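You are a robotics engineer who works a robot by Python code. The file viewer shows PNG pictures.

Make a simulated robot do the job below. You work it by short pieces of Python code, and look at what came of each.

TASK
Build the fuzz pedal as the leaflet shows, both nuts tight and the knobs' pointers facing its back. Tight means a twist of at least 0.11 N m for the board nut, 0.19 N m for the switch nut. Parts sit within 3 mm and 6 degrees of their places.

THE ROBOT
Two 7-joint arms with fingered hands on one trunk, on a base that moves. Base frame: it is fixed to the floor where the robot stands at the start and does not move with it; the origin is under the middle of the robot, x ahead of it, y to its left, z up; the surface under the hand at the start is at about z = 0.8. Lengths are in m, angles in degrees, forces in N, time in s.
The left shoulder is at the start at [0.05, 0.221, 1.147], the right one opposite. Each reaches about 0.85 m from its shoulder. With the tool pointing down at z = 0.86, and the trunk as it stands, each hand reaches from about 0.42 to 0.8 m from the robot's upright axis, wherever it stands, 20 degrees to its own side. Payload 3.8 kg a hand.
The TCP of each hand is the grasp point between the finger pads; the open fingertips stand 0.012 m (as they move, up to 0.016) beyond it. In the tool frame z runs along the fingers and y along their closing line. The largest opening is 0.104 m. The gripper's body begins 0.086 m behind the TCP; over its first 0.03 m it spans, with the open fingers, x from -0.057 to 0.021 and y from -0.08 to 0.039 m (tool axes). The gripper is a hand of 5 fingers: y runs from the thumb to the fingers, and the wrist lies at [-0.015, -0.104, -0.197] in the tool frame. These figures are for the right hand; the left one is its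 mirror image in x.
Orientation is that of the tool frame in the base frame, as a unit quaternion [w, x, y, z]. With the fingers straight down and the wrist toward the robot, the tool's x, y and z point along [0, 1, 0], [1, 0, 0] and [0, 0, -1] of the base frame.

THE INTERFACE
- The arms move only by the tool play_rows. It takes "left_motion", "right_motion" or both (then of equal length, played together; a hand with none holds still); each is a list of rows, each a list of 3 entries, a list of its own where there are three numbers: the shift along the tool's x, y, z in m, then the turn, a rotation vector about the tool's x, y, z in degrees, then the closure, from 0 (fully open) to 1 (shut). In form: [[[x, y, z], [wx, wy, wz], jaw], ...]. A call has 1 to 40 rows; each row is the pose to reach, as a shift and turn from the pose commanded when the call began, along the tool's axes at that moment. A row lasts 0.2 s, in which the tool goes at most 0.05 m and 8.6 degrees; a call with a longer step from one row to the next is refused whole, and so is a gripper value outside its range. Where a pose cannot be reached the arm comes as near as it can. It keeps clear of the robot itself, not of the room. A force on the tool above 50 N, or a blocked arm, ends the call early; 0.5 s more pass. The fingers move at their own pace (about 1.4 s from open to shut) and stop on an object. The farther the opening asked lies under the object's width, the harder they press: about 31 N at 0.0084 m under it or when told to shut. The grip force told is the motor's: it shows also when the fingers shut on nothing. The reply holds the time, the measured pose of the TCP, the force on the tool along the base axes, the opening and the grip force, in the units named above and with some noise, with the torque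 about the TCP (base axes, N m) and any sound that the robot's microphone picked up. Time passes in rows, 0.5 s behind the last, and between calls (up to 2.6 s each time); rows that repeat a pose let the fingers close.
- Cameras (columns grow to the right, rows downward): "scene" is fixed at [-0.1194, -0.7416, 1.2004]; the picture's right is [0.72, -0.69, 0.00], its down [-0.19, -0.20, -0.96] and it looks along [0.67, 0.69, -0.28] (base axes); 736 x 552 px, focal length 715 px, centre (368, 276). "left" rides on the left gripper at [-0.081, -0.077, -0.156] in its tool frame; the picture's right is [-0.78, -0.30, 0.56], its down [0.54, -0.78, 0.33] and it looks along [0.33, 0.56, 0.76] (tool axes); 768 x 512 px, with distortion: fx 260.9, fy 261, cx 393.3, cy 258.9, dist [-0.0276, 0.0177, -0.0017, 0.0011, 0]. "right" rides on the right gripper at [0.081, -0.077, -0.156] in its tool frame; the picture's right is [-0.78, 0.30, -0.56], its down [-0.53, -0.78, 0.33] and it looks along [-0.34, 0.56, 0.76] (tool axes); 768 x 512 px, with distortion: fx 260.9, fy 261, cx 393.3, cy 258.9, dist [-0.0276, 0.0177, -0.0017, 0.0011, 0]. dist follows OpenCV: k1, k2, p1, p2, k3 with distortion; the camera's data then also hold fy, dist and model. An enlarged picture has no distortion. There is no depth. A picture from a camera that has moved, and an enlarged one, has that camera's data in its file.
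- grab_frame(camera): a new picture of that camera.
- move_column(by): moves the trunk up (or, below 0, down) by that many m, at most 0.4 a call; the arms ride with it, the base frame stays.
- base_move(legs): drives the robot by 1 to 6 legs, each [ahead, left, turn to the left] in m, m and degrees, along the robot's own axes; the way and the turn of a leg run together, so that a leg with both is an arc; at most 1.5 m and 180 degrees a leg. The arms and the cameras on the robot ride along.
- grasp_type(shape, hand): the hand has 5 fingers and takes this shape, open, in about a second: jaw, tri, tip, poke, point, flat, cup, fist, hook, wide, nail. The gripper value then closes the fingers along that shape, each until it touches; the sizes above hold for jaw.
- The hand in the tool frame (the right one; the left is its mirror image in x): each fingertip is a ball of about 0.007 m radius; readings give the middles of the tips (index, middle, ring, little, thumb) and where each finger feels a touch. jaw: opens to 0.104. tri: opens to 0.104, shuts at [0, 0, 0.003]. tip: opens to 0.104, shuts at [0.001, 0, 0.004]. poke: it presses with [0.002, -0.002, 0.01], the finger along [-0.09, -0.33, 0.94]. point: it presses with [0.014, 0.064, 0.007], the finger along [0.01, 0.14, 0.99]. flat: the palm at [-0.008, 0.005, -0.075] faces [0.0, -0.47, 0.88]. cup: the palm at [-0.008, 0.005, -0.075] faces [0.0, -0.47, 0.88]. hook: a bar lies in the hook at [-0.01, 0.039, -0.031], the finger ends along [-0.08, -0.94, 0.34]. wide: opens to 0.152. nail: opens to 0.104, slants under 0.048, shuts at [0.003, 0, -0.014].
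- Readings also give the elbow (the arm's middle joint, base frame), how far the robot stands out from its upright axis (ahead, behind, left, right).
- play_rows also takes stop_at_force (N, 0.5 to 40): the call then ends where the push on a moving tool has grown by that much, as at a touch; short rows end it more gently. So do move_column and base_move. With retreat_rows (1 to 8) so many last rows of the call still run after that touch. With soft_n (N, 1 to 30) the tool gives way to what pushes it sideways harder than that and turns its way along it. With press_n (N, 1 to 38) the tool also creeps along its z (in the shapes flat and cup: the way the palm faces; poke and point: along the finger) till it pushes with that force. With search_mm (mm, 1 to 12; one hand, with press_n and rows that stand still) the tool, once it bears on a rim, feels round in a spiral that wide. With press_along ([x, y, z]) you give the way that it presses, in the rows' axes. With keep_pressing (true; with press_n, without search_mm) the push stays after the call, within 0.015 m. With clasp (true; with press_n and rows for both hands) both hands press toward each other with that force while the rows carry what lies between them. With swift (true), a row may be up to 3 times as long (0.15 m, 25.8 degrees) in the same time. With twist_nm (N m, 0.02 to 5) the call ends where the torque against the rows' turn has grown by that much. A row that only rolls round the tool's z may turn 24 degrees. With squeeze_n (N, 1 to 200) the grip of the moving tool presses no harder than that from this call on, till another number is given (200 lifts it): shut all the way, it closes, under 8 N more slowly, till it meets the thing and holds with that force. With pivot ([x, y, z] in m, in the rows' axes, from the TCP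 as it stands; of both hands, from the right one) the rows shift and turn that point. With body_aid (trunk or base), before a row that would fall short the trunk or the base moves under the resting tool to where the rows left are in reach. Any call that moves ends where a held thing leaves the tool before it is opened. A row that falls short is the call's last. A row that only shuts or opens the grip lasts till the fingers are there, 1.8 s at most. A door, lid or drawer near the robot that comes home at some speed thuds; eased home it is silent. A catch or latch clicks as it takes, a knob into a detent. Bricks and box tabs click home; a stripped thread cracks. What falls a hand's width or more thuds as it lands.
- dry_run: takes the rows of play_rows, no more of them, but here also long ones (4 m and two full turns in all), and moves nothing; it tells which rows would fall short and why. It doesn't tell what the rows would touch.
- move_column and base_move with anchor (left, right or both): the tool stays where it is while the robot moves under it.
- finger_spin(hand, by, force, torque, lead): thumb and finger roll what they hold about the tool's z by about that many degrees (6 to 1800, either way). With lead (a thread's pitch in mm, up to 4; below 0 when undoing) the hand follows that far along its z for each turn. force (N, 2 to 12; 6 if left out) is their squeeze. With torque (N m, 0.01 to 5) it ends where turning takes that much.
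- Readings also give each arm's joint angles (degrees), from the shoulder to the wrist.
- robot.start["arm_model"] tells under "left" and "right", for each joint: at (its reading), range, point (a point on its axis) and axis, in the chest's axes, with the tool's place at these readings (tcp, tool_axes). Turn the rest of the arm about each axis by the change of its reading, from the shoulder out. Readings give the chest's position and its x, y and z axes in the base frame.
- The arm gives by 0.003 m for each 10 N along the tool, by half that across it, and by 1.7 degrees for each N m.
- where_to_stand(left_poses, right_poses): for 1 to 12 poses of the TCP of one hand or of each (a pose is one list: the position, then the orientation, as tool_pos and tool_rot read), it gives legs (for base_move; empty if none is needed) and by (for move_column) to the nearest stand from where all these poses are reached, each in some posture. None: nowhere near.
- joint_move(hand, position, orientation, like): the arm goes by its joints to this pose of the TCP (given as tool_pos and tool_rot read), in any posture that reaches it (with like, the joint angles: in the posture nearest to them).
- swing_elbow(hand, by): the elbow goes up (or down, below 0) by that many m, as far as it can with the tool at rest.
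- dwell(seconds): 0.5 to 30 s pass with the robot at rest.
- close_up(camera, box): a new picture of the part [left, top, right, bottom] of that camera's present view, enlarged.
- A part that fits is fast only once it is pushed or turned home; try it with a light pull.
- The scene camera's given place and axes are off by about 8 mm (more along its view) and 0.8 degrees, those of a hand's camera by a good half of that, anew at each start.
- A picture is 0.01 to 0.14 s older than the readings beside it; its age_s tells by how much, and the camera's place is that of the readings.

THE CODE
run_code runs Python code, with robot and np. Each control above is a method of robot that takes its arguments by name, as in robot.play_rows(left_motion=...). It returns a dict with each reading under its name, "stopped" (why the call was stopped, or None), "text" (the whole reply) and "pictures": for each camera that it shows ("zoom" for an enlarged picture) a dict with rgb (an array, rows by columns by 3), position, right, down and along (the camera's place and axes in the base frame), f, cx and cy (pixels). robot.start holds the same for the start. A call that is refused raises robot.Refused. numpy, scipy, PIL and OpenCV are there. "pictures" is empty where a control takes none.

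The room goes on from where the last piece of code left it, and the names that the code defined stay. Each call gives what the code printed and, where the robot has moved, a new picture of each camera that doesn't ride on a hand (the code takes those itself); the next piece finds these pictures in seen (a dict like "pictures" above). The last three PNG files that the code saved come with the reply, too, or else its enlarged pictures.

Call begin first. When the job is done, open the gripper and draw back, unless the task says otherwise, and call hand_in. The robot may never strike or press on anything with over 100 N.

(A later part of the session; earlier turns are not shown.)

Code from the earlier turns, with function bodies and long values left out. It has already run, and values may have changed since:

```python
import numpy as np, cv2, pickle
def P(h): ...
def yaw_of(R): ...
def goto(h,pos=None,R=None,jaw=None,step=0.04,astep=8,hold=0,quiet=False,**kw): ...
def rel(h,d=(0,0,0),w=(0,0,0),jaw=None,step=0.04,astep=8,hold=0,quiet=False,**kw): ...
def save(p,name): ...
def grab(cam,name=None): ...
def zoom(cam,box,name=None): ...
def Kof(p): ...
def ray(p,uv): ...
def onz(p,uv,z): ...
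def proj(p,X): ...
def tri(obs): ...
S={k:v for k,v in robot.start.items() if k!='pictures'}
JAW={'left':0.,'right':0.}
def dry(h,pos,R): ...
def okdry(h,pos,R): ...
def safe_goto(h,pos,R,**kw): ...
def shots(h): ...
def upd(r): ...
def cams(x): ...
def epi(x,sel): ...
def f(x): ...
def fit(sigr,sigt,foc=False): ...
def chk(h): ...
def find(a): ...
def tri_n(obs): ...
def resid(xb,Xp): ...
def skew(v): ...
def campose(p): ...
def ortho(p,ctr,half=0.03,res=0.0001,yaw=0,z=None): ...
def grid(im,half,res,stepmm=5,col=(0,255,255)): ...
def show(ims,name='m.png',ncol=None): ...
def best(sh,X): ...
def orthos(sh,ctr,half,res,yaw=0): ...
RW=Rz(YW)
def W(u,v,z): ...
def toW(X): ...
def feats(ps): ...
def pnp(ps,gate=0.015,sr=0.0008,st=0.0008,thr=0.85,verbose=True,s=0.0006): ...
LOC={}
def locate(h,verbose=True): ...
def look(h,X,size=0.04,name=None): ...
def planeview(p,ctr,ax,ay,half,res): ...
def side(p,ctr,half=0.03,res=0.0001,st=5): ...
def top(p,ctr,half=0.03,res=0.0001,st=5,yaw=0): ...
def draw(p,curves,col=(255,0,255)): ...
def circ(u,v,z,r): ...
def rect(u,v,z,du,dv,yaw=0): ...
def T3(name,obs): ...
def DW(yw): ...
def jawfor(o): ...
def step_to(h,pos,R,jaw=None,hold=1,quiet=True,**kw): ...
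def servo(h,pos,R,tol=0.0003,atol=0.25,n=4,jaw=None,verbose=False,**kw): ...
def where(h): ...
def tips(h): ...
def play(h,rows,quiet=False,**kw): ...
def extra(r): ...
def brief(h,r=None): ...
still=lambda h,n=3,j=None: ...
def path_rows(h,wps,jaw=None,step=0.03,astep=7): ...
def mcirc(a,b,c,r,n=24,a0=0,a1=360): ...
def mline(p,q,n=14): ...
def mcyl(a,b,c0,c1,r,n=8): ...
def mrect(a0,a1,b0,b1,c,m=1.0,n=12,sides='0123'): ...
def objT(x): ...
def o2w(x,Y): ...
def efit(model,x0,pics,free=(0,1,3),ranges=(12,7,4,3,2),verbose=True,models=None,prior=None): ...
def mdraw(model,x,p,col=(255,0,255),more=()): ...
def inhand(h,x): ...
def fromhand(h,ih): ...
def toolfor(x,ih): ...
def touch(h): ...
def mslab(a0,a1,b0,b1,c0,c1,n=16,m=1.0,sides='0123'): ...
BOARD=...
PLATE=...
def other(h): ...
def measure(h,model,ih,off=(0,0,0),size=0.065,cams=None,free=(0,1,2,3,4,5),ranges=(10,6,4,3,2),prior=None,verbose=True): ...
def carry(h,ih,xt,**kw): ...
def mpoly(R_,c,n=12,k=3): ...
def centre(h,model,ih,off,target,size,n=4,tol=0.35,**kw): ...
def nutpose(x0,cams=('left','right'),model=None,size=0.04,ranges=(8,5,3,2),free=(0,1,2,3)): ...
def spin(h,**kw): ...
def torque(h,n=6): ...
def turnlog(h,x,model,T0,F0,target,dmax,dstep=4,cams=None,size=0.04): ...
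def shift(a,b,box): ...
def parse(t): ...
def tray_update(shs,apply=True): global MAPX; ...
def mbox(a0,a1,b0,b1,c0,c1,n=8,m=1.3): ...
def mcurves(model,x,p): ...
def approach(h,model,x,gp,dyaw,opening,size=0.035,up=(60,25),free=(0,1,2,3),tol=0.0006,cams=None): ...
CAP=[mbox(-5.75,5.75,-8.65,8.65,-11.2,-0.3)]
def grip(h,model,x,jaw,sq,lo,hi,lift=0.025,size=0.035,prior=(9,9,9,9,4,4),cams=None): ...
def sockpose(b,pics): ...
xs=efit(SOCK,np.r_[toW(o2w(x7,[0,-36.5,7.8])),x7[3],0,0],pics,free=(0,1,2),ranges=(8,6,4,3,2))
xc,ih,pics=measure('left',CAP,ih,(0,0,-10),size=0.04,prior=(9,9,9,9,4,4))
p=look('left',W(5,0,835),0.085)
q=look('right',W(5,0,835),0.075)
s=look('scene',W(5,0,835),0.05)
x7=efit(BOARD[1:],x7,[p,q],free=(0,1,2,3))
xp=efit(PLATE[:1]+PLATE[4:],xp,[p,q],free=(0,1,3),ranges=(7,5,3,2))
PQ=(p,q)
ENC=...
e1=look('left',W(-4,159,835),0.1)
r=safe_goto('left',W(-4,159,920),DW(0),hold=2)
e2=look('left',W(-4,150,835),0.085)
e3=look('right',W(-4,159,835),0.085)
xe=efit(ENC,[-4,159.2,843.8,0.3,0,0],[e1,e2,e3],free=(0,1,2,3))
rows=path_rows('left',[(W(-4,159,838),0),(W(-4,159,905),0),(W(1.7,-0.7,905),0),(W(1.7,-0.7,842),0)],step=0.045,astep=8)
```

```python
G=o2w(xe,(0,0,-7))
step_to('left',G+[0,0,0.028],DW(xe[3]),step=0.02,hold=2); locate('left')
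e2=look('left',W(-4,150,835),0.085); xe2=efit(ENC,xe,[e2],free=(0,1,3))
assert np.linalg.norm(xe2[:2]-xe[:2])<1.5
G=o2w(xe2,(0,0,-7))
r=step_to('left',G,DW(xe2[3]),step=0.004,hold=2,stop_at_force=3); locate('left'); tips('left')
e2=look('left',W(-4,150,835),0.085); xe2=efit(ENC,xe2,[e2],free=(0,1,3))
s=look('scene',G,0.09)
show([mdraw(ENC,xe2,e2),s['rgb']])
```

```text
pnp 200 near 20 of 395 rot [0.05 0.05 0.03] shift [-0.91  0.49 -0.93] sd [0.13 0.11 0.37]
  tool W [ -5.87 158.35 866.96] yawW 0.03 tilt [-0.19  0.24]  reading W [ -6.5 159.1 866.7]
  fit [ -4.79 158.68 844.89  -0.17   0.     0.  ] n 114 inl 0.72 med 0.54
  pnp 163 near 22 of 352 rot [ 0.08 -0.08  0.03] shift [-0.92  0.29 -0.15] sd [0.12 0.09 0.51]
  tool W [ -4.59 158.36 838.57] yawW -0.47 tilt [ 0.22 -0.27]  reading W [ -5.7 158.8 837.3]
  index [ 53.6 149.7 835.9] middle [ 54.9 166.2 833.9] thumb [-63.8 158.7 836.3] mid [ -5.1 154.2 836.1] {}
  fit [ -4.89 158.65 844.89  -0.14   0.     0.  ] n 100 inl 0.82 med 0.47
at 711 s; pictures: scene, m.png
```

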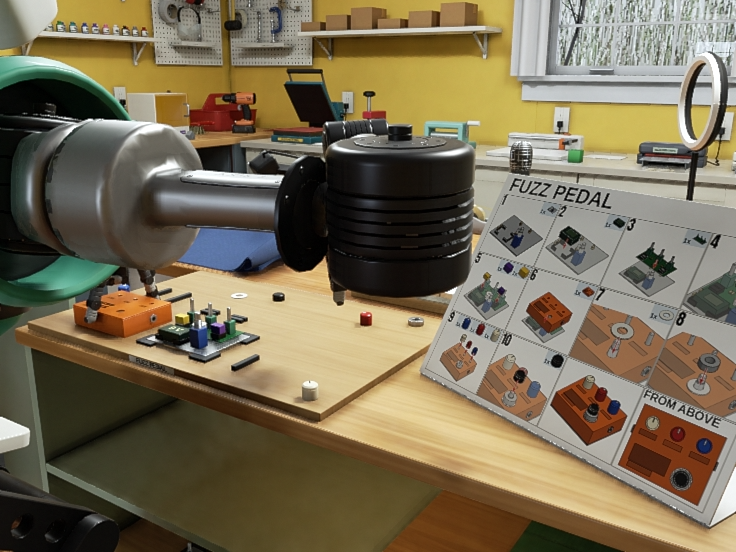

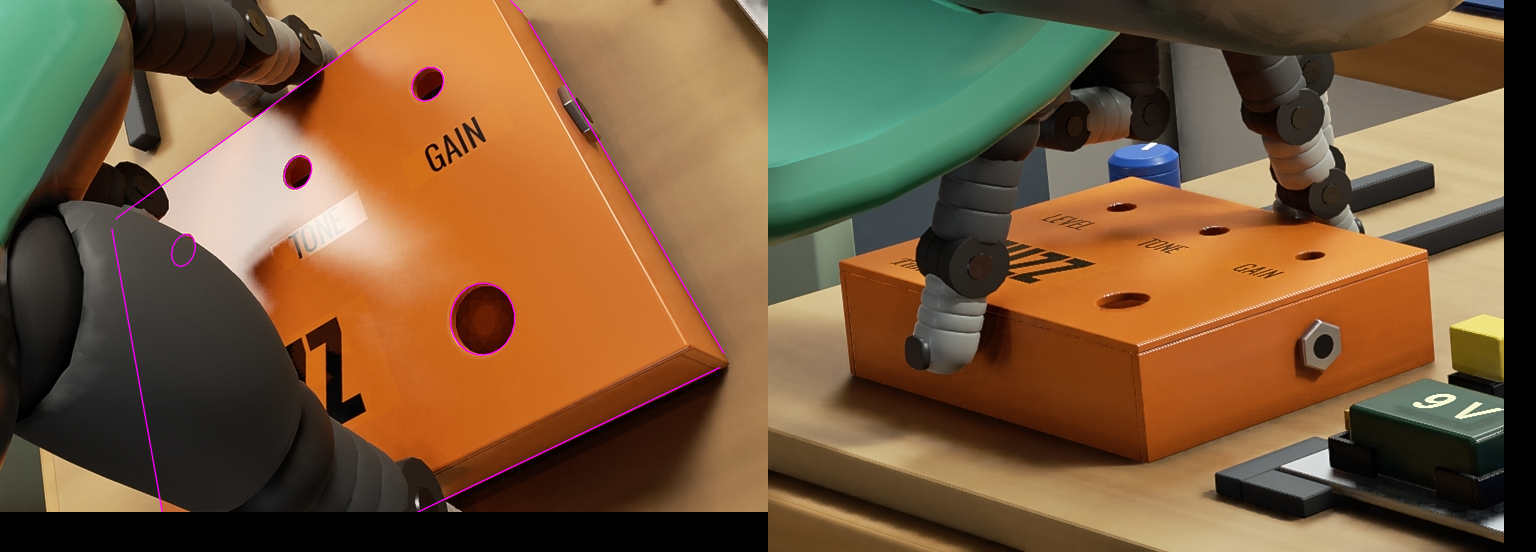

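```python
rel('left',[0,0,0.002],hold=1,quiet=True)
r=rel('left',jaw=jawfor(78),hold=3,squeeze_n=14); locate('left',verbose=False); tips('left')
e2=look('left',W(-4,150,835),0.085); xe2=efit(ENC,xe2,[e2],free=(0,1,3)); ih=inhand('left',xe2); print(ih[0]*1000)
assert not r['stopped'] and S['left_opening']>0.082
r=rel('left',[0,0,0.012],step=0.003,hold=4); touch('left')
xe3,ih,pics=measure('left',ENC,ih,(0,-10,-10),size=0.085,ranges=(20,10,6,4,3,2)); print(ih[0]*1000)
s=look('scene',G,0.09)
show([mdraw(ENC,xe3,pics[0]),s['rgb']])
```

```text
l t 713.1 readW [ -4.1 158.4 840.2] yawW -0.4 F [ 0.3 -0.   1. ] T [0.0, 0.01, -0.04] open 0.093 grip 14.0
  index [ 48.9 148.8 836.3] middle [ 48.9 167.7 836.7] thumb [-56.5 159.5 836.2] mid [ -3.8 154.2 836.2] {'left_touch': [[-0.0092, 0.0482, -0.0012], [0.0097, 0.0479, 0.0036], None, None, [-0.0005, -0.0457, -0.0015]]}
  fit [ -4.67 158.76 844.89  -0.33   0.     0.  ] n 99 inl 0.69 med 0.53
[-0.2925 -0.3452 -4.7136]
l t 714.8 readW [ -4.9 158.1 852.4] yawW -0.4 F [-0.3  0.4 -1.4] T [0.01, 0.02, 0.03] open 0.0929 grip 13.7
  touch [[-0.0093, 0.0478, -0.0005], [0.009, 0.0482, 0.0036], None, None, [0.0004, -0.0456, -0.001]]
  fit [ -3.61 159.26 853.14  -0.69   2.44  -1.12] n 141 inl 0.74 med 0.57
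[ 0.5039  1.0356 -0.8934]
at 715 s; pictures: scene, m.png
```

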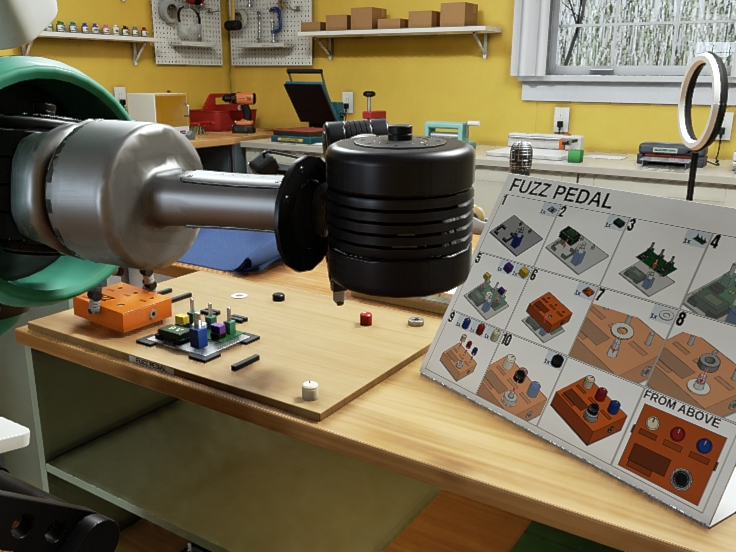

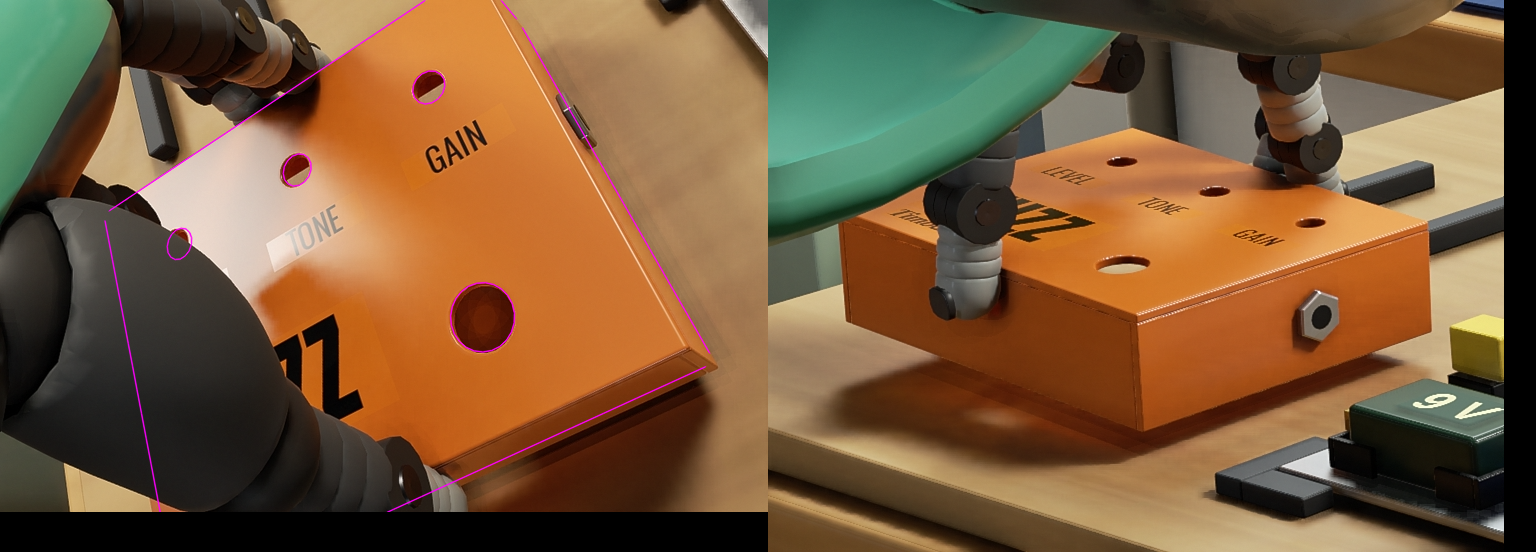

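```python
ENC2=ENC+mrect(-46.55,46.55,-59.5,59.5,0,m=2,n=16,sides='23')
for i in range(3):
    xe3,ih,pics=measure('left',ENC2,ih,(0,-10,-10),size=0.085,ranges=(20,10,6,4,3,2),cams=['left','scene']); print(ih[0]*1000,S['left_fingertips'][0],S['left_fingertips'][4],S['left_gripper_force'])
    if i<2: upd(robot.dwell(seconds=3))
show([mdraw(ENC2,xe3,p) for p in pics])
```

```text
fit [ -3.89 158.9  854.48  -0.98   3.21  -0.53] n 267 inl 0.59 med 0.75
[ 0.1672  0.7438 -2.295 ] [-0.0098, 0.053, 0.004] [0.0001, -0.0522, 0.0038] 13.7
  fit [ -4.26 159.06 855.05  -1.14   3.24  -0.1 ] n 260 inl 0.68 med 0.63
[ 0.3484  0.364  -2.8866] [-0.0085, 0.0532, 0.005] [-0.0002, -0.0523, 0.0025] 14.5
  fit [ -4.55 158.96 854.97  -1.05   3.29  -0.18] n 268 inl 0.68 med 0.70
[ 0.2915  0.0574 -2.9163] [-0.0085, 0.0532, 0.005] [-0.0002, -0.0523, 0.0025] 14.2
at 721 s; pictures: scene, m.png
```

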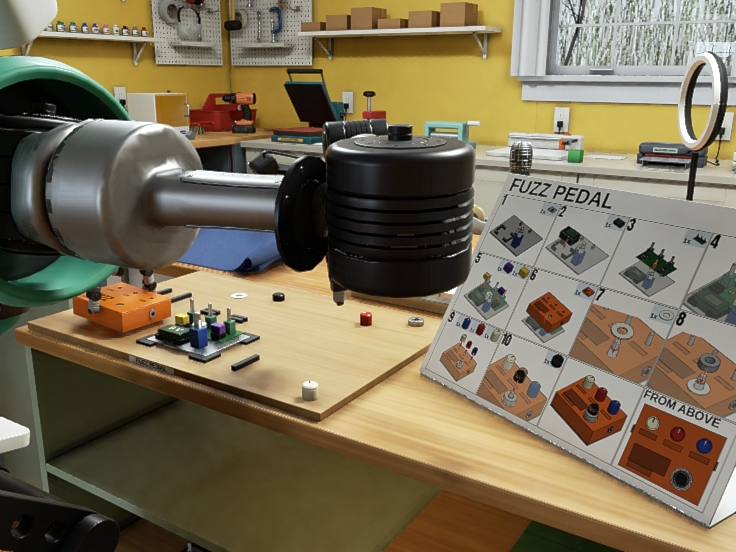

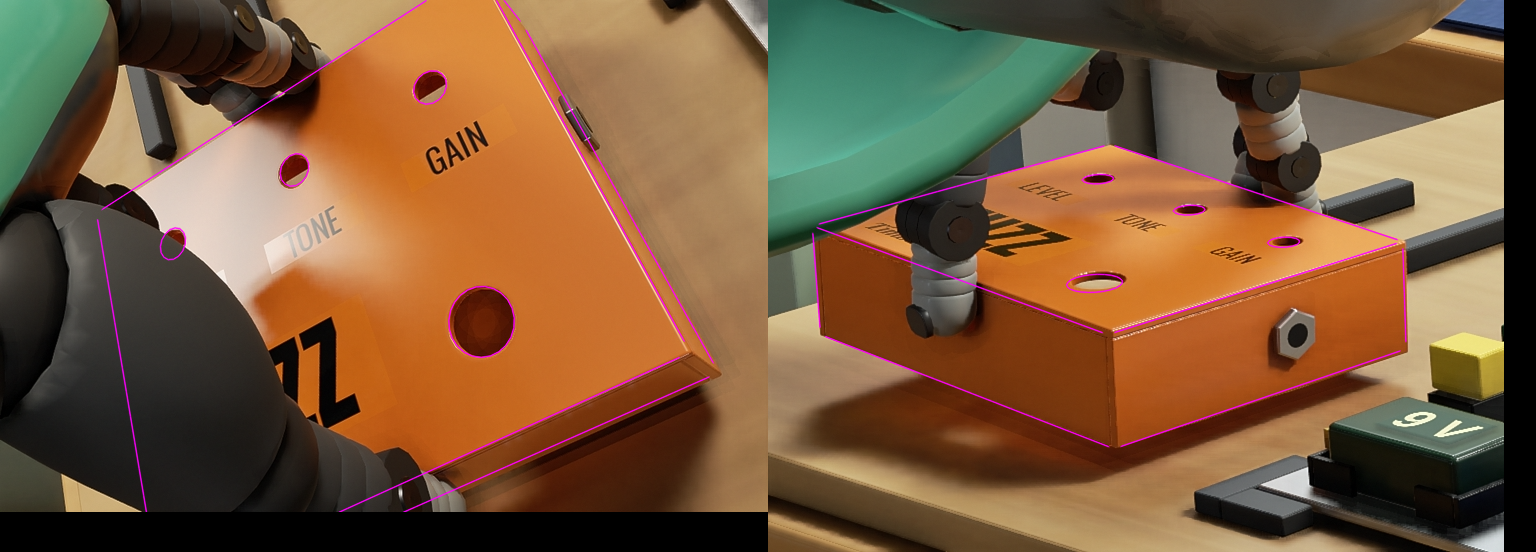

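```python
p,q=PQ
for k,a,b in [('shaftR',(365,13),(604,325)),('shaftM',(267,163),(529,158)),('switch',(636,133),(264,231))]: T3(k,[(p,a),(q,b)])
r=rel('left',[0,0,0.06],step=0.008); assert not r['stopped']
locate('left',verbose=False)
r=carry('left',ih,[1.9,-0.9,915,-0.2,0,0],step=0.012,astep=1,hold=3); assert not r['stopped']
xe3,ih,pics=measure('left',ENC2,ih,(0,-10,-10),size=0.085,ranges=(15,10,6,4,3,2))
r=carry('left',ih,[1.9,-0.9,902,-0.2,0,0],step=0.004,astep=1,hold=3,stop_at_force=2.5)
xe3,ih,pics=measure('left',ENC2,ih,(0,-10,-10),size=0.085,ranges=(15,10,6,4,3,2)); where('left')
show([mdraw(ENC2,xe3,p) for p in pics])
```

```text
shaftR [ 27.29 -39.39 864.85] [0.04, 0.04]
shaftM [ 27.71  -1.27 864.33] [0.61, 0.61]
switch [-24.07 -28.61 869.17] [0.43, 0.43]
l t 722.8 readW [ -5.2 158.3 913.1] yawW -0.4 F [ 0.1  0.5 -1.3] T [0.03, -0.01, 0.03] open 0.0913 grip 14.2
  fit [  1.33  -1.79 915.53   0.41  -0.63   1.21] n 217 inl 0.74 med 0.52
  fit [  1.71  -1.33 901.67   0.4   -0.09   0.12] n 238 inl 0.71 med 0.60
l W [  3.37  -1.16 898.88] yawW 0.13 tilt [ 1.09 -3.15] read [  1.8  -1.9 899.4] F [-0.  -0.3 -1.6] open 0.0915 grip 14.7
at 728 s; pictures: scene, m.png
```

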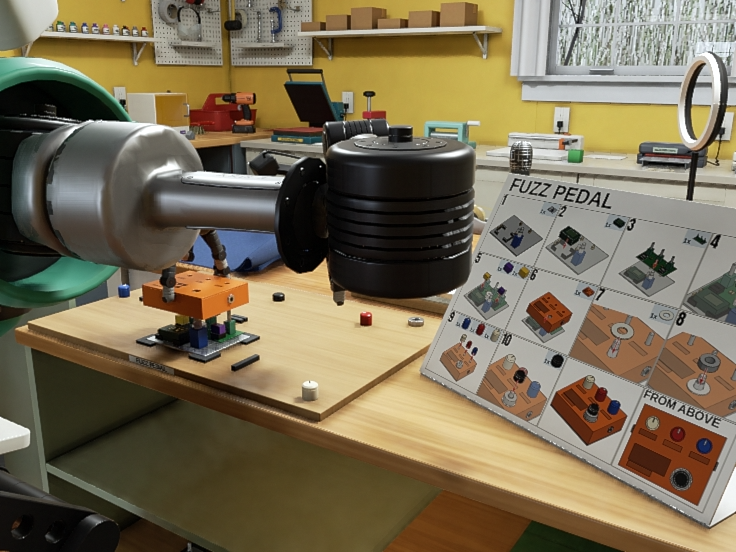

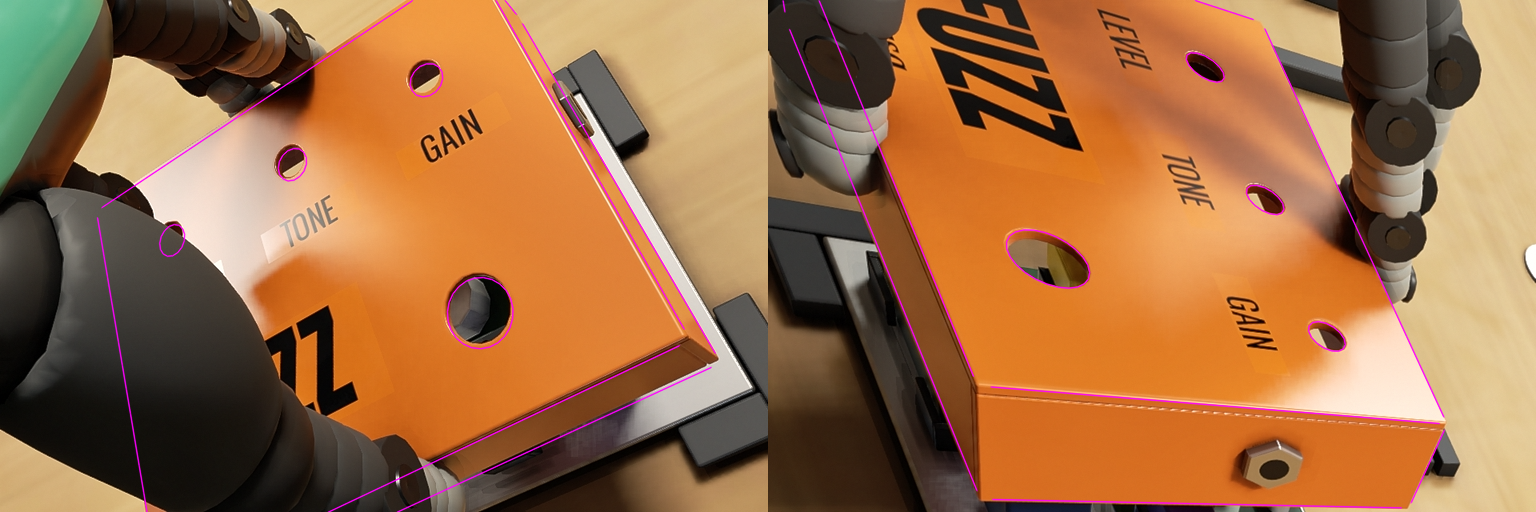

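```python
upd(robot.dwell(seconds=1))
locate('left'); locate('right')
pl=look('left',o2w(xe3,(0,-10,-10)),0.085); pr=look('right',o2w(xe3,(0,-10,-10)),0.085); ps_=look('scene',o2w(xe3,(0,-10,-20)),0.085)
for pp in ([pl],[pr],[ps_],[pr,ps_],[pl,pr],[pl,pr,ps_]): efit(ENC2,xe3,pp,free=(0,1,2,3,4,5),ranges=(8,6,4,3,2))
save(LOC['left']['sh'][0],'left.png')
```

```text
pnp 229 near 4 of 407 rot [0.05 0.04 0.11] shift [ 0.19  0.06 -0.45] sd [0.28 0.31 0.36]
  tool W [  3.5   -1.22 899.18] yawW 0.12 tilt [ 1.09 -3.17]  reading W [  1.7  -2.  899.5]
  pnp 171 near 32 of 410 rot [ 0.04  0.06 -0.01] shift [0.41 0.07 0.43] sd [0.18 0.22 0.21]
  tool W [  23.55 -237.31  926.76] yawW 39.71 tilt [ 0.46 -0.12]  reading W [  24.7 -237.7  926. ]
  fit [  2.4   -1.17 902.72   0.2   -0.52   0.3 ] n 119 inl 0.84 med 0.33
  fit [  1.24  -1.95 902.55   0.39  -0.1    0.36] n 151 inl 0.79 med 0.50
  fit [  1.07  -1.72 901.88   0.59   0.08   0.09] n 186 inl 0.74 med 0.46
  fit [  1.64  -1.03 901.68   0.37  -0.     0.04] n 326 inl 0.78 med 0.55
  fit [  1.57  -1.32 902.01   0.3   -0.06   0.16] n 240 inl 0.68 med 0.49
  fit [  1.68  -1.03 901.69   0.36  -0.02   0.05] n 400 inl 0.73 med 0.60
at 729 s; pictures: scene, left.png
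```

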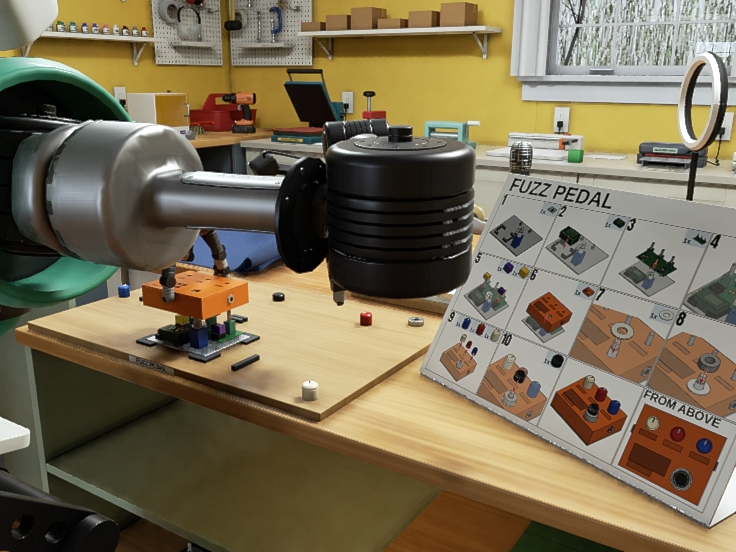

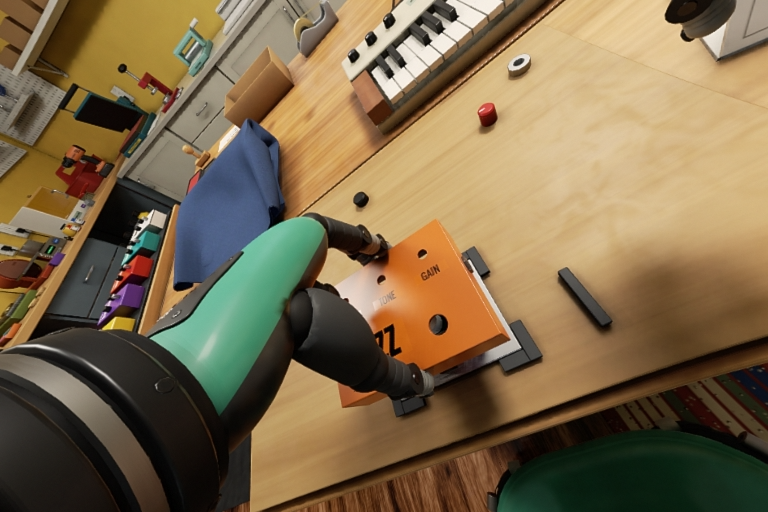

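```python
kw=dict(cams=['right','scene'],ranges=(12,8,6,4,3,2))
r=rel('left',RW@[0.0002,0,-0.027],[0,0,-0.7],step=0.002,hold=3,stop_at_force=2.5)
xe3,ih,pics=measure('left',ENC2,ih,(0,-10,-10),size=0.085,**kw); where('left')
assert not r['stopped']
xe3,ih,pics=centre('left',ENC2,ih,(0,0,0),(1.85,-1.0,871.5),0.085,n=2,tol=0.35,**kw)
pl=look('left',o2w(xe3,(0,-20,0)),0.06)
show([pl['rgb'],mdraw(ENC2,xe3,pics[0])])
```

```text
l t 732.5 readW [  4.   -1.3 872.2] yawW -0.9 F [-0.2  0.  -1.7] T [-0.03, 0.0, 0.01] open 0.0915 grip 13.8
  fit [  2.32  -0.51 874.84  -0.69   0.51   0.26] n 329 inl 0.79 med 0.51
l W [  2.86  -0.01 872.33] yawW -0.90 tilt [ 0.88 -2.83] read [  4.   -1.3 872.2] F [-0.2  0.  -1.7] open 0.0915 grip 13.8
  fit [  2.45  -0.37 874.76  -0.66   0.51   0.24] n 307 inl 0.84 med 0.49
   err [-0.6  -0.63 -3.26]
  fit [  1.37  -1.22 871.57  -0.88   0.53   0.19] n 313 inl 0.83 med 0.51
   err [ 0.48  0.22 -0.07]
  fit [  1.92  -0.97 871.66  -0.86   0.54   0.19] n 310 inl 0.82 med 0.51
   err [-0.07 -0.03 -0.16]
at 735 s; pictures: scene, m.png
```

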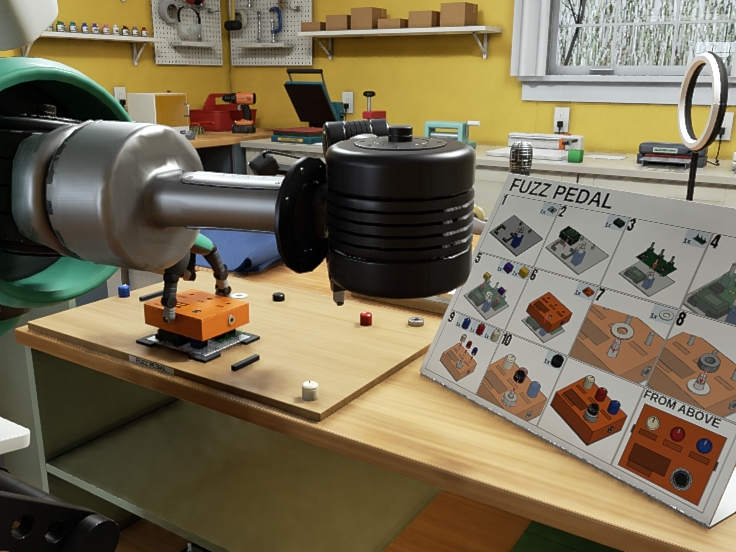

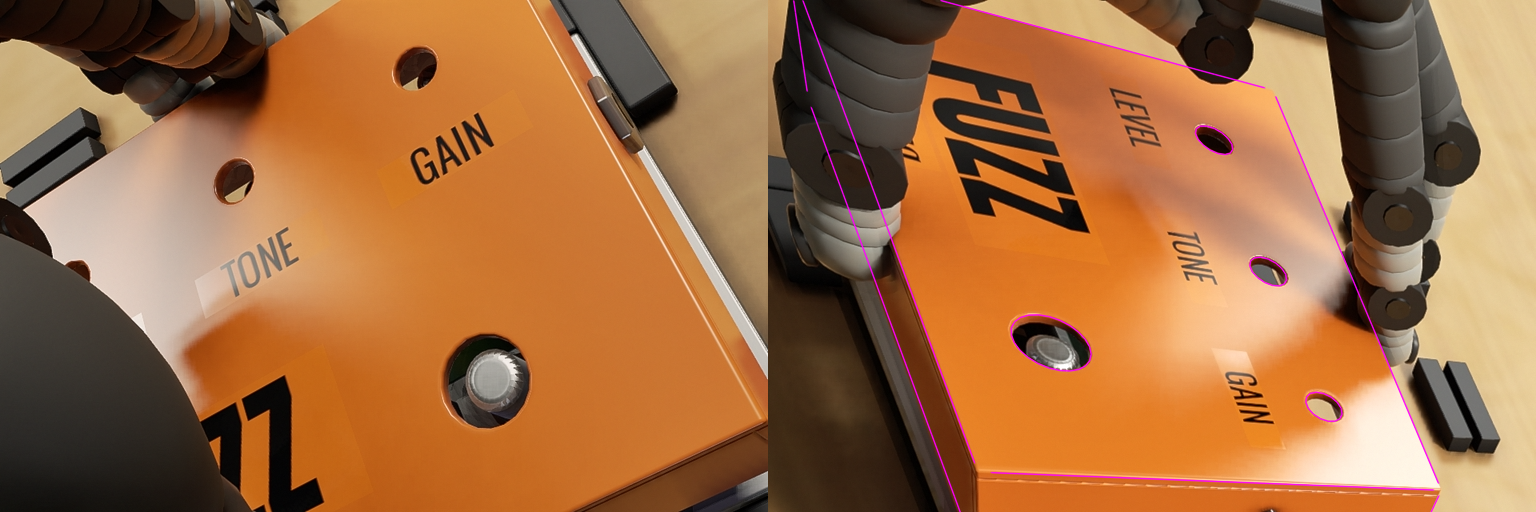

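```python
rel('left',w=[0,0,0.6],hold=2,quiet=True)
for i in range(9):
    xe3,ih,pics=measure('left',ENC2,ih,(0,-10,-10),size=0.085,**kw); Fm=RW.T@np.array(S.get('left_mean force') or S['left_ft_force']); print('   F',Fm.round(1))
    if xe3[2]<849.5: break
    e=np.clip(np.array([1.85,-1.0])-xe3[:2],-0.5,0.5)*0.6
    r=rel('left',RW@np.r_[e,-4]/1000,step=0.001,hold=2,stop_at_force=2.5,quiet=True)
    if r['stopped']: break
xe3,ih,pics=measure('left',ENC2,ih,(0,-10,-10),size=0.085,**kw); where('left')
pl=look('left',o2w(xe3,(0,-20,0)),0.06)
show([pl['rgb'],pics[1]['rgb']])
```

```text
fit [  2.39  -0.83 871.74  -0.37   0.48   0.15] n 323 inl 0.80 med 0.52
   F [ 0.3 -0.2 -1.5]
  fit [  1.61  -1.64 867.44  -0.54   0.4    0.15] n 327 inl 0.75 med 0.55
   F [-0.1 -0.1 -1.8]
  fit [  2.21  -0.78 863.26  -0.54   0.4    0.16] n 329 inl 0.77 med 0.49
   F [ 0.  -0.  -1.4]
  fit [  2.01  -1.18 860.29  -0.49   0.42   0.12] n 314 inl 0.80 med 0.49
   F [-0.1  0.  -1.6]
  fit [  1.71  -0.98 855.95  -0.49   0.54   0.14] n 308 inl 0.73 med 0.56
   F [-0.1  0.3 -1. ]
  fit [  1.81  -0.92 851.52  -0.9    0.7    0.11] n 293 inl 0.73 med 0.50
   F [-0.4  0.2 -1.1]
   > stopped in row 6 (left hand): the force on the tool changed by as much as was asked; the commanded pose now lies on the row's line, as far along as the tool got
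  fit [  2.05  -2.04 849.85  -0.15   0.26   0.03] n 316 inl 0.69 med 0.68
l W [  2.5   -2.05 846.52] yawW -0.36 tilt [ 1.04 -2.88] read [  1.8  -3.2 846.7] F [ 0.7 -0.1 -0.5] open 0.0915 grip 14.1
at 745 s; pictures: scene, m.png
```

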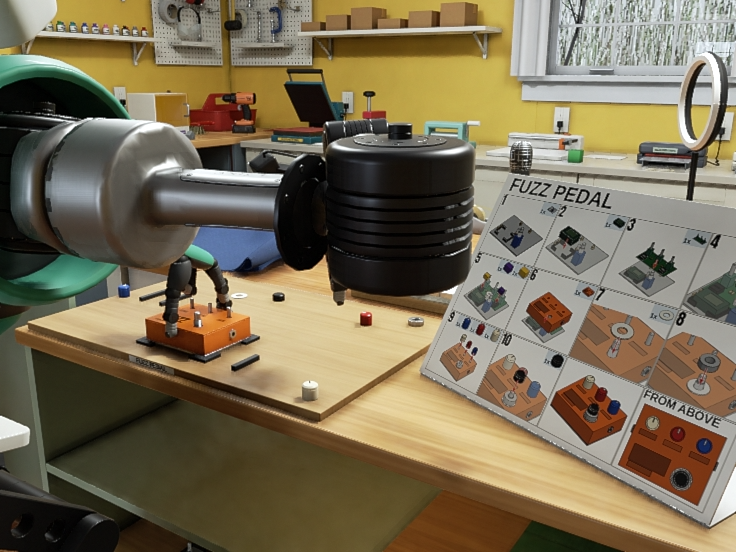

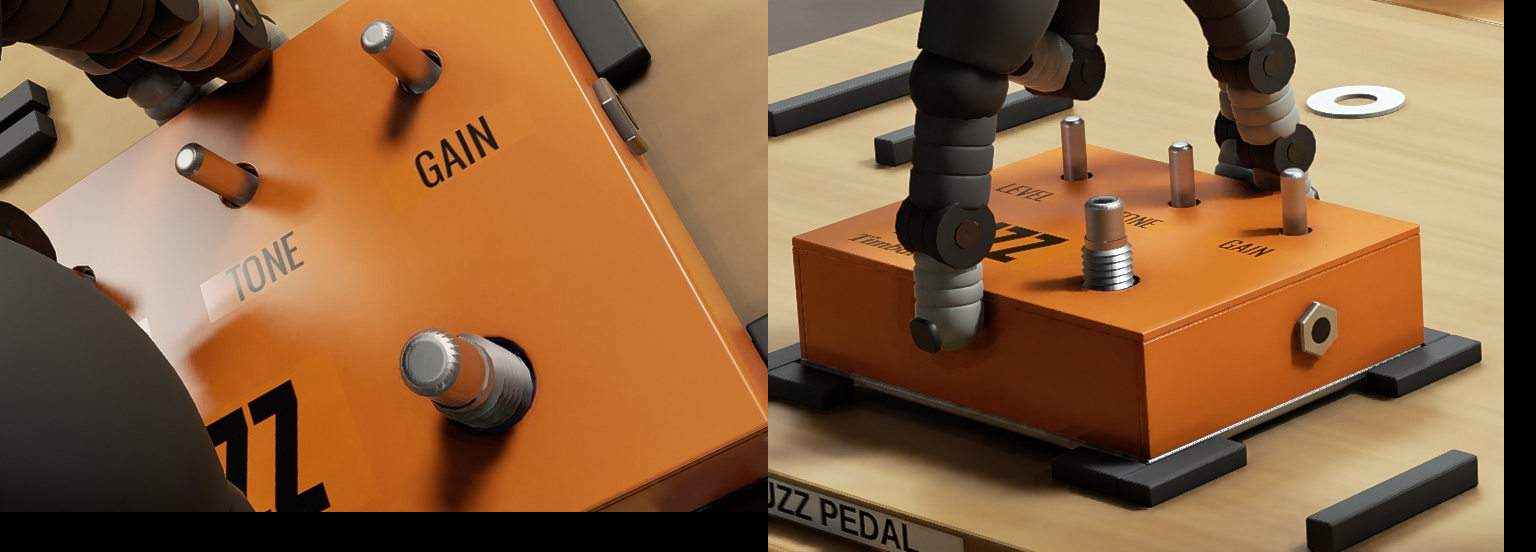

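```python
r=rel('left',RW@[-0.0002,0.0011,0],step=0.0005,hold=2)
r=rel('left',[0,0,-0.003],step=0.0005,hold=2,stop_at_force=4)
xe3,ih,pics=measure('left',ENC2,ih,(0,-10,-10),size=0.085,**kw); where('left')
r=rel('left',jaw=0,hold=2); touch('left')
r=rel('left',[0,0,0.07],step=0.008,quiet=True)
safe_goto('left',W(70,100,940),DW(-30),hold=2,quiet=True)
locate('left'); locate('right')
p=look('left',W(0,0,845),0.095); q=look('right',W(0,0,840),0.085); s=look('scene',W(0,0,835),0.075)
xe4=efit(ENC2,xe3,[p,q,s],free=(0,1,2,3,4,5))
show([p['rgb'],q['rgb'],s['rgb'],side(s,o2w(xe4,(-46.55,-59.5,-30.3)),(0.012,0.018),0.00005,1)],ncol=2)
```

```text
l t 746.3 readW [  1.5  -1.3 847.8] yawW -0.3 F [ 0.1  0.  -1.5] T [0.02, -0.02, -0.02] open 0.0915 grip 14.8
l t 748.0 readW [  1.1  -1.6 847.6] yawW -0.3 F [ 0.6  0.3 -0.4] T [0.05, -0.06, 0.03] open 0.0917 grip 14.0
   > stopped in row 6 (left hand): the force on the tool changed by as much as was asked; the commanded pose now lies on the row's line, as far along as the tool got
  fit [  1.8   -0.57 849.72  -0.67   0.27  -0.08] n 307 inl 0.75 med 0.50
l W [  1.99  -0.66 847.4 ] yawW -0.32 tilt [ 1.04 -2.88] read [  1.1  -1.6 847.6] F [ 0.6  0.3 -0.4] open 0.0917 grip 14.0
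l t 749.9 readW [  2.3  -0.9 847.3] yawW -0.4 F [ 0.3 -0.   0.3] T [-0.02, 0.01, -0.02] open 0.1004 grip 0.1
  touch None
  pnp 219 near 11 of 369 rot [ 0.11 -0.02  0.09] shift [ 0.38 -0.32 -0.55] sd [0.19 0.23 0.28]
  tool W [ 72.46 102.38 941.48] yawW -30.01 tilt [0.23 0.01]  reading W [ 71.7 101.6 941.3]
  pnp 168 near 29 of 406 rot [ 0.05  0.02 -0.05] shift [-0.32  0.1   0.69] sd [0.18 0.23 0.21]
  tool W [  23.06 -238.76  926.32] yawW 39.51 tilt [ 0.57 -0.1 ]  reading W [  24.1 -238.6  924.3]
  fit [  1.74  -0.47 849.64  -0.47   0.28  -0.02] n 442 inl 0.74 med 0.47
at 754 s; pictures: scene, m.png
```

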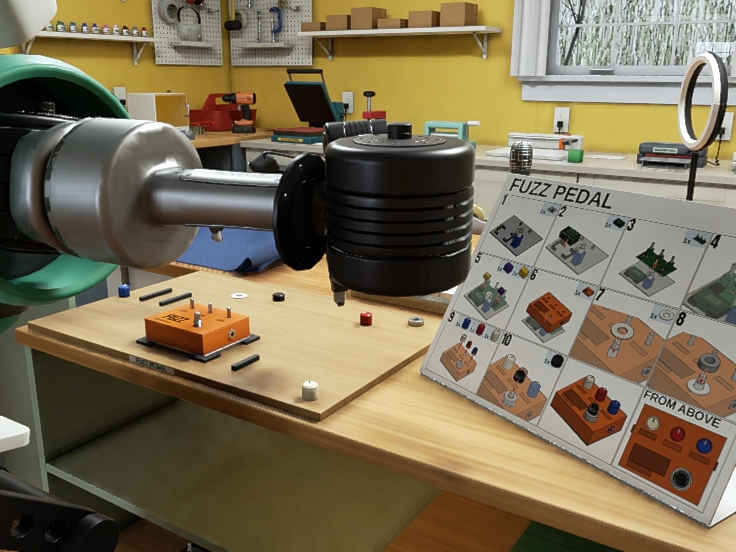

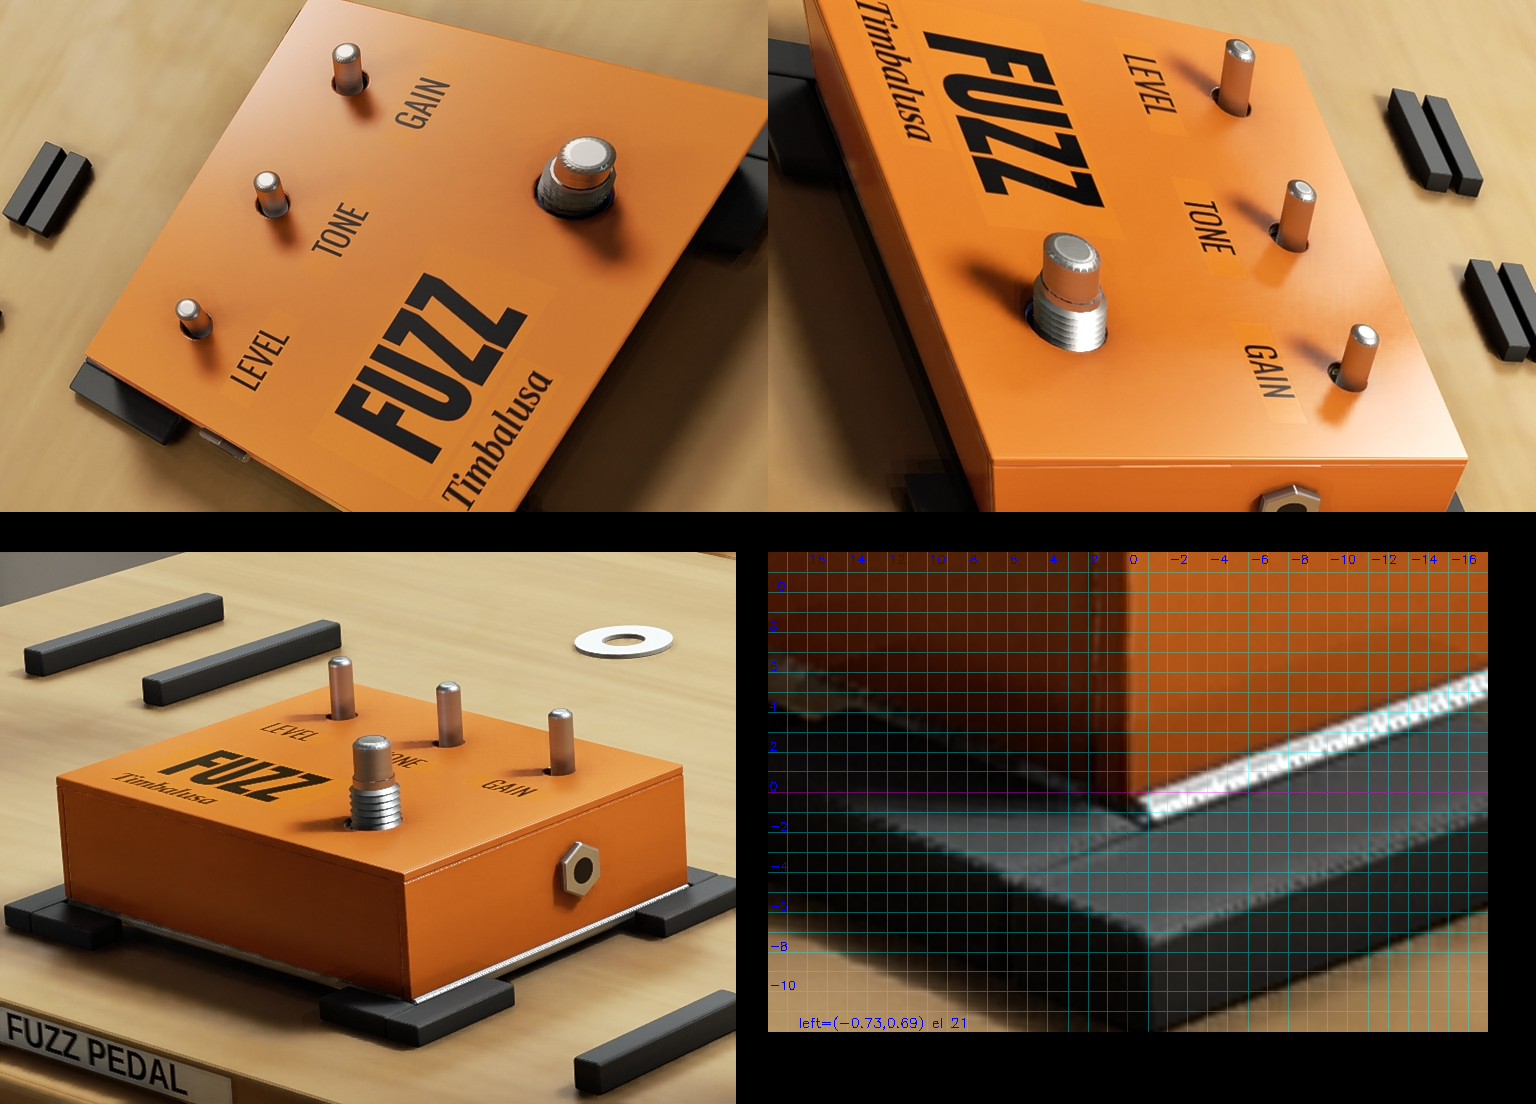

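```python
XE=xe4.copy(); PQ2=(p,q,s)
for k,a,b in [('shaftR',(346,52),(594,333)),('shaftM',(265,180),(532,188)),('shaftL',(187,307),(471,47)),('switch',(586,154),(303,247))]: T3(k,[(p,a),(q,b)])
w1=look('left',W(201,104.5,815),0.03)
upd(robot.grasp_type(shape='nail',hand='left')); JAW['left']=0
r=safe_goto('left',W(201,104.5,870),DW(-40),jaw=jawfor(39),hold=2); assert r
locate('left'); locate('right'); tips('left'); print(S['left_fingertips'],S['left_opening'])
w2=look('left',W(201,104.5,815),0.03); w3=look('right',W(201,104.5,815),0.03); w4=look('scene',W(201,104.5,815),0.03)
WASH=[mcirc(0,0,0,14.1,n=40),mcirc(0,0,0,6.3)]
xw=efit(WASH,[201,104.5,815,0,0,0],[w1,w2,w3],free=(0,1,2),ranges=(14,8,5,3,2))
show([top(w1,o2w(xw,(0,0,0)),0.018,0.00008,2),top(w2,o2w(xw,(0,0,0)),0.018,0.00008,2),side(w4,o2w(xw,(0,0,0)),0.018,0.00008,2)])
```

```text
shaftR [ 27.49 -39.1  864.66] [0.39, 0.39]
shaftM [ 27.83  -1.19 864.71] [0.42, 0.42]
shaftL [ 27.76  36.42 864.98] [0.34, 0.34]
switch [-24.21 -28.52 870.16] [0.1, 0.1]
l t 756.4 readW [199.8 104.1 869.8] yawW -40.1 F [ 0.6  0.2 -0.1] T [-0.01, 0.01, 0.03] open 0.0396 grip 0.1
  pnp 144 near 16 of 317 rot [-0.   -0.    0.02] shift [-0.24 -0.59 -0.14] sd [0.24 0.37 0.5 ]
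  tool W [201.44 103.02 868.95] yawW -40.07 tilt [-0.04  0.29]  reading W [199.8 104.1 869.8]
  pnp 162 near 28 of 373 rot [ 0.01  0.02 -0.07] shift [-0.27 -0.49  0.62] sd [0.19 0.24 0.22]
  tool W [  23.37 -238.74  927.01] yawW 39.50 tilt [ 0.55 -0.08]  reading W [  24.5 -238.6  924.9]
  index [221.1  84.9 881.3] middle [203.7 112.4 915.4] thumb [179.5 120.  884.1] mid [200.3 102.4 882.7] {}
[[-0.0012, 0.0267, -0.0125], [0.0088, -0.0045, -0.0464], [0.0247, -0.0068, -0.0548], [0.0359, -0.0079, -0.062], [-0.0011, -0.0278, -0.0151]] 0.0396
  fit [202.09 103.75 813.72   0.     0.     0.  ] n 149 inl 0.50 med 0.98
at 756 s; pictures: scene, m.png
```

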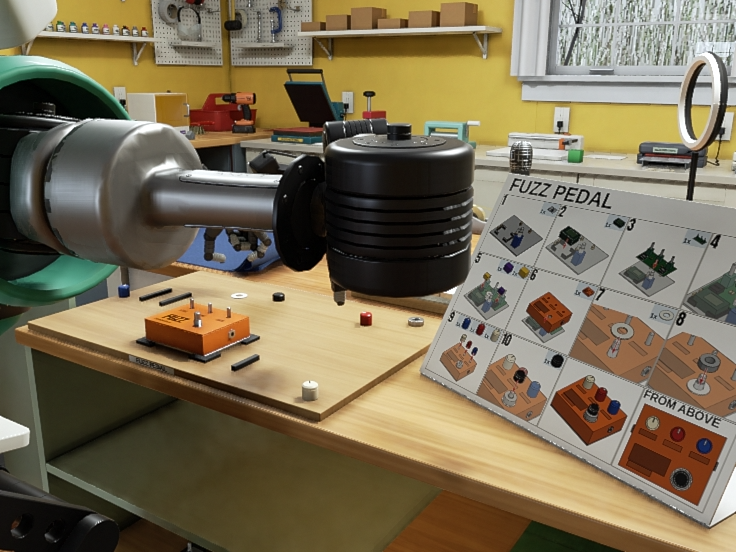

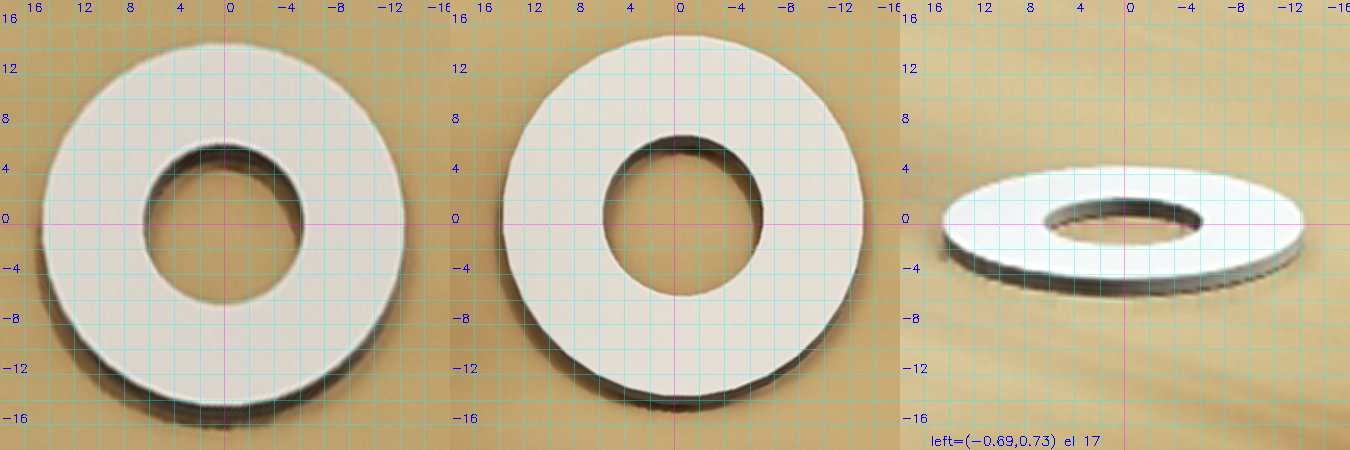

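```python
WASH=[mcirc(0,0,0,14.35,n=40),mcirc(0,0,0,6.35)]
xw=efit(WASH,[202.3,103.5,814,0,0,0],[w1,w2,w4],free=(0,1,2),ranges=(8,5,3,2))
xw=efit(WASH,xw,[w2],free=(0,1),ranges=(8,5,3,2))
off=np.array([-0.0013,-0.0005,0])
Rw_=DW(-40)
step_to('left',W(xw[0],xw[1],825)-Rw_@off,Rw_,step=0.012,hold=1,stop_at_force=3); locate('left')
w2=look('left',o2w(xw,(0,0,0)),0.035); xw2=efit(WASH,xw,[w2],free=(0,1),ranges=(14,8,5,3,2)); assert np.linalg.norm(xw2[:2]-xw[:2])<2
r=step_to('left',W(xw2[0],xw2[1],813)-Rw_@off,Rw_,step=0.003,hold=2,stop_at_force=3); locate('left'); tips('left')
w2=look('left',o2w(xw,(0,0,0)),0.04); xw2=efit(WASH,xw2,[w2],free=(0,1),ranges=(14,8,5,3,2))
s=look('scene',o2w(xw,(0,0,8)),0.03)
show([mdraw(WASH,xw2,w2),s['rgb']])
```

```text
fit [202.63 103.09 814.01   0.     0.     0.  ] n 147 inl 0.75 med 0.48
  fit [202.66 103.07 814.01   0.     0.     0.  ] n 64 inl 1.00 med 0.27
  pnp 102 near 13 of 240 rot [-0.01  0.01  0.03] shift [-0.13 -0.19 -0.33] sd [0.26 0.35 0.39]
  tool W [204.21 104.23 825.04] yawW -40.12 tilt [-0.01 -0.12]  reading W [203.1 104.6 825.9]
  fit [201.74 103.76 814.01   0.     0.     0.  ] n 62 inl 0.97 med 0.34
  pnp 92 near 5 of 240 rot [0.04 0.   0.07] shift [-0.18 -0.62 -0.24] sd [0.4  0.53 0.58]
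  tool W [203.63 104.41 813.63] yawW -40.10 tilt [-0.01 -0.07]  reading W [201.9 104.5 812.8]
  index [223.2  86.7 826.2] middle [205.9 114.1 860. ] thumb [181.1 121.  828.7] mid [202.2 103.8 827.5] {}
  fit [202.64 103.55 814.01   0.     0.     0.  ] n 64 inl 0.97 med 0.54
at 760 s; pictures: scene, m.png
```

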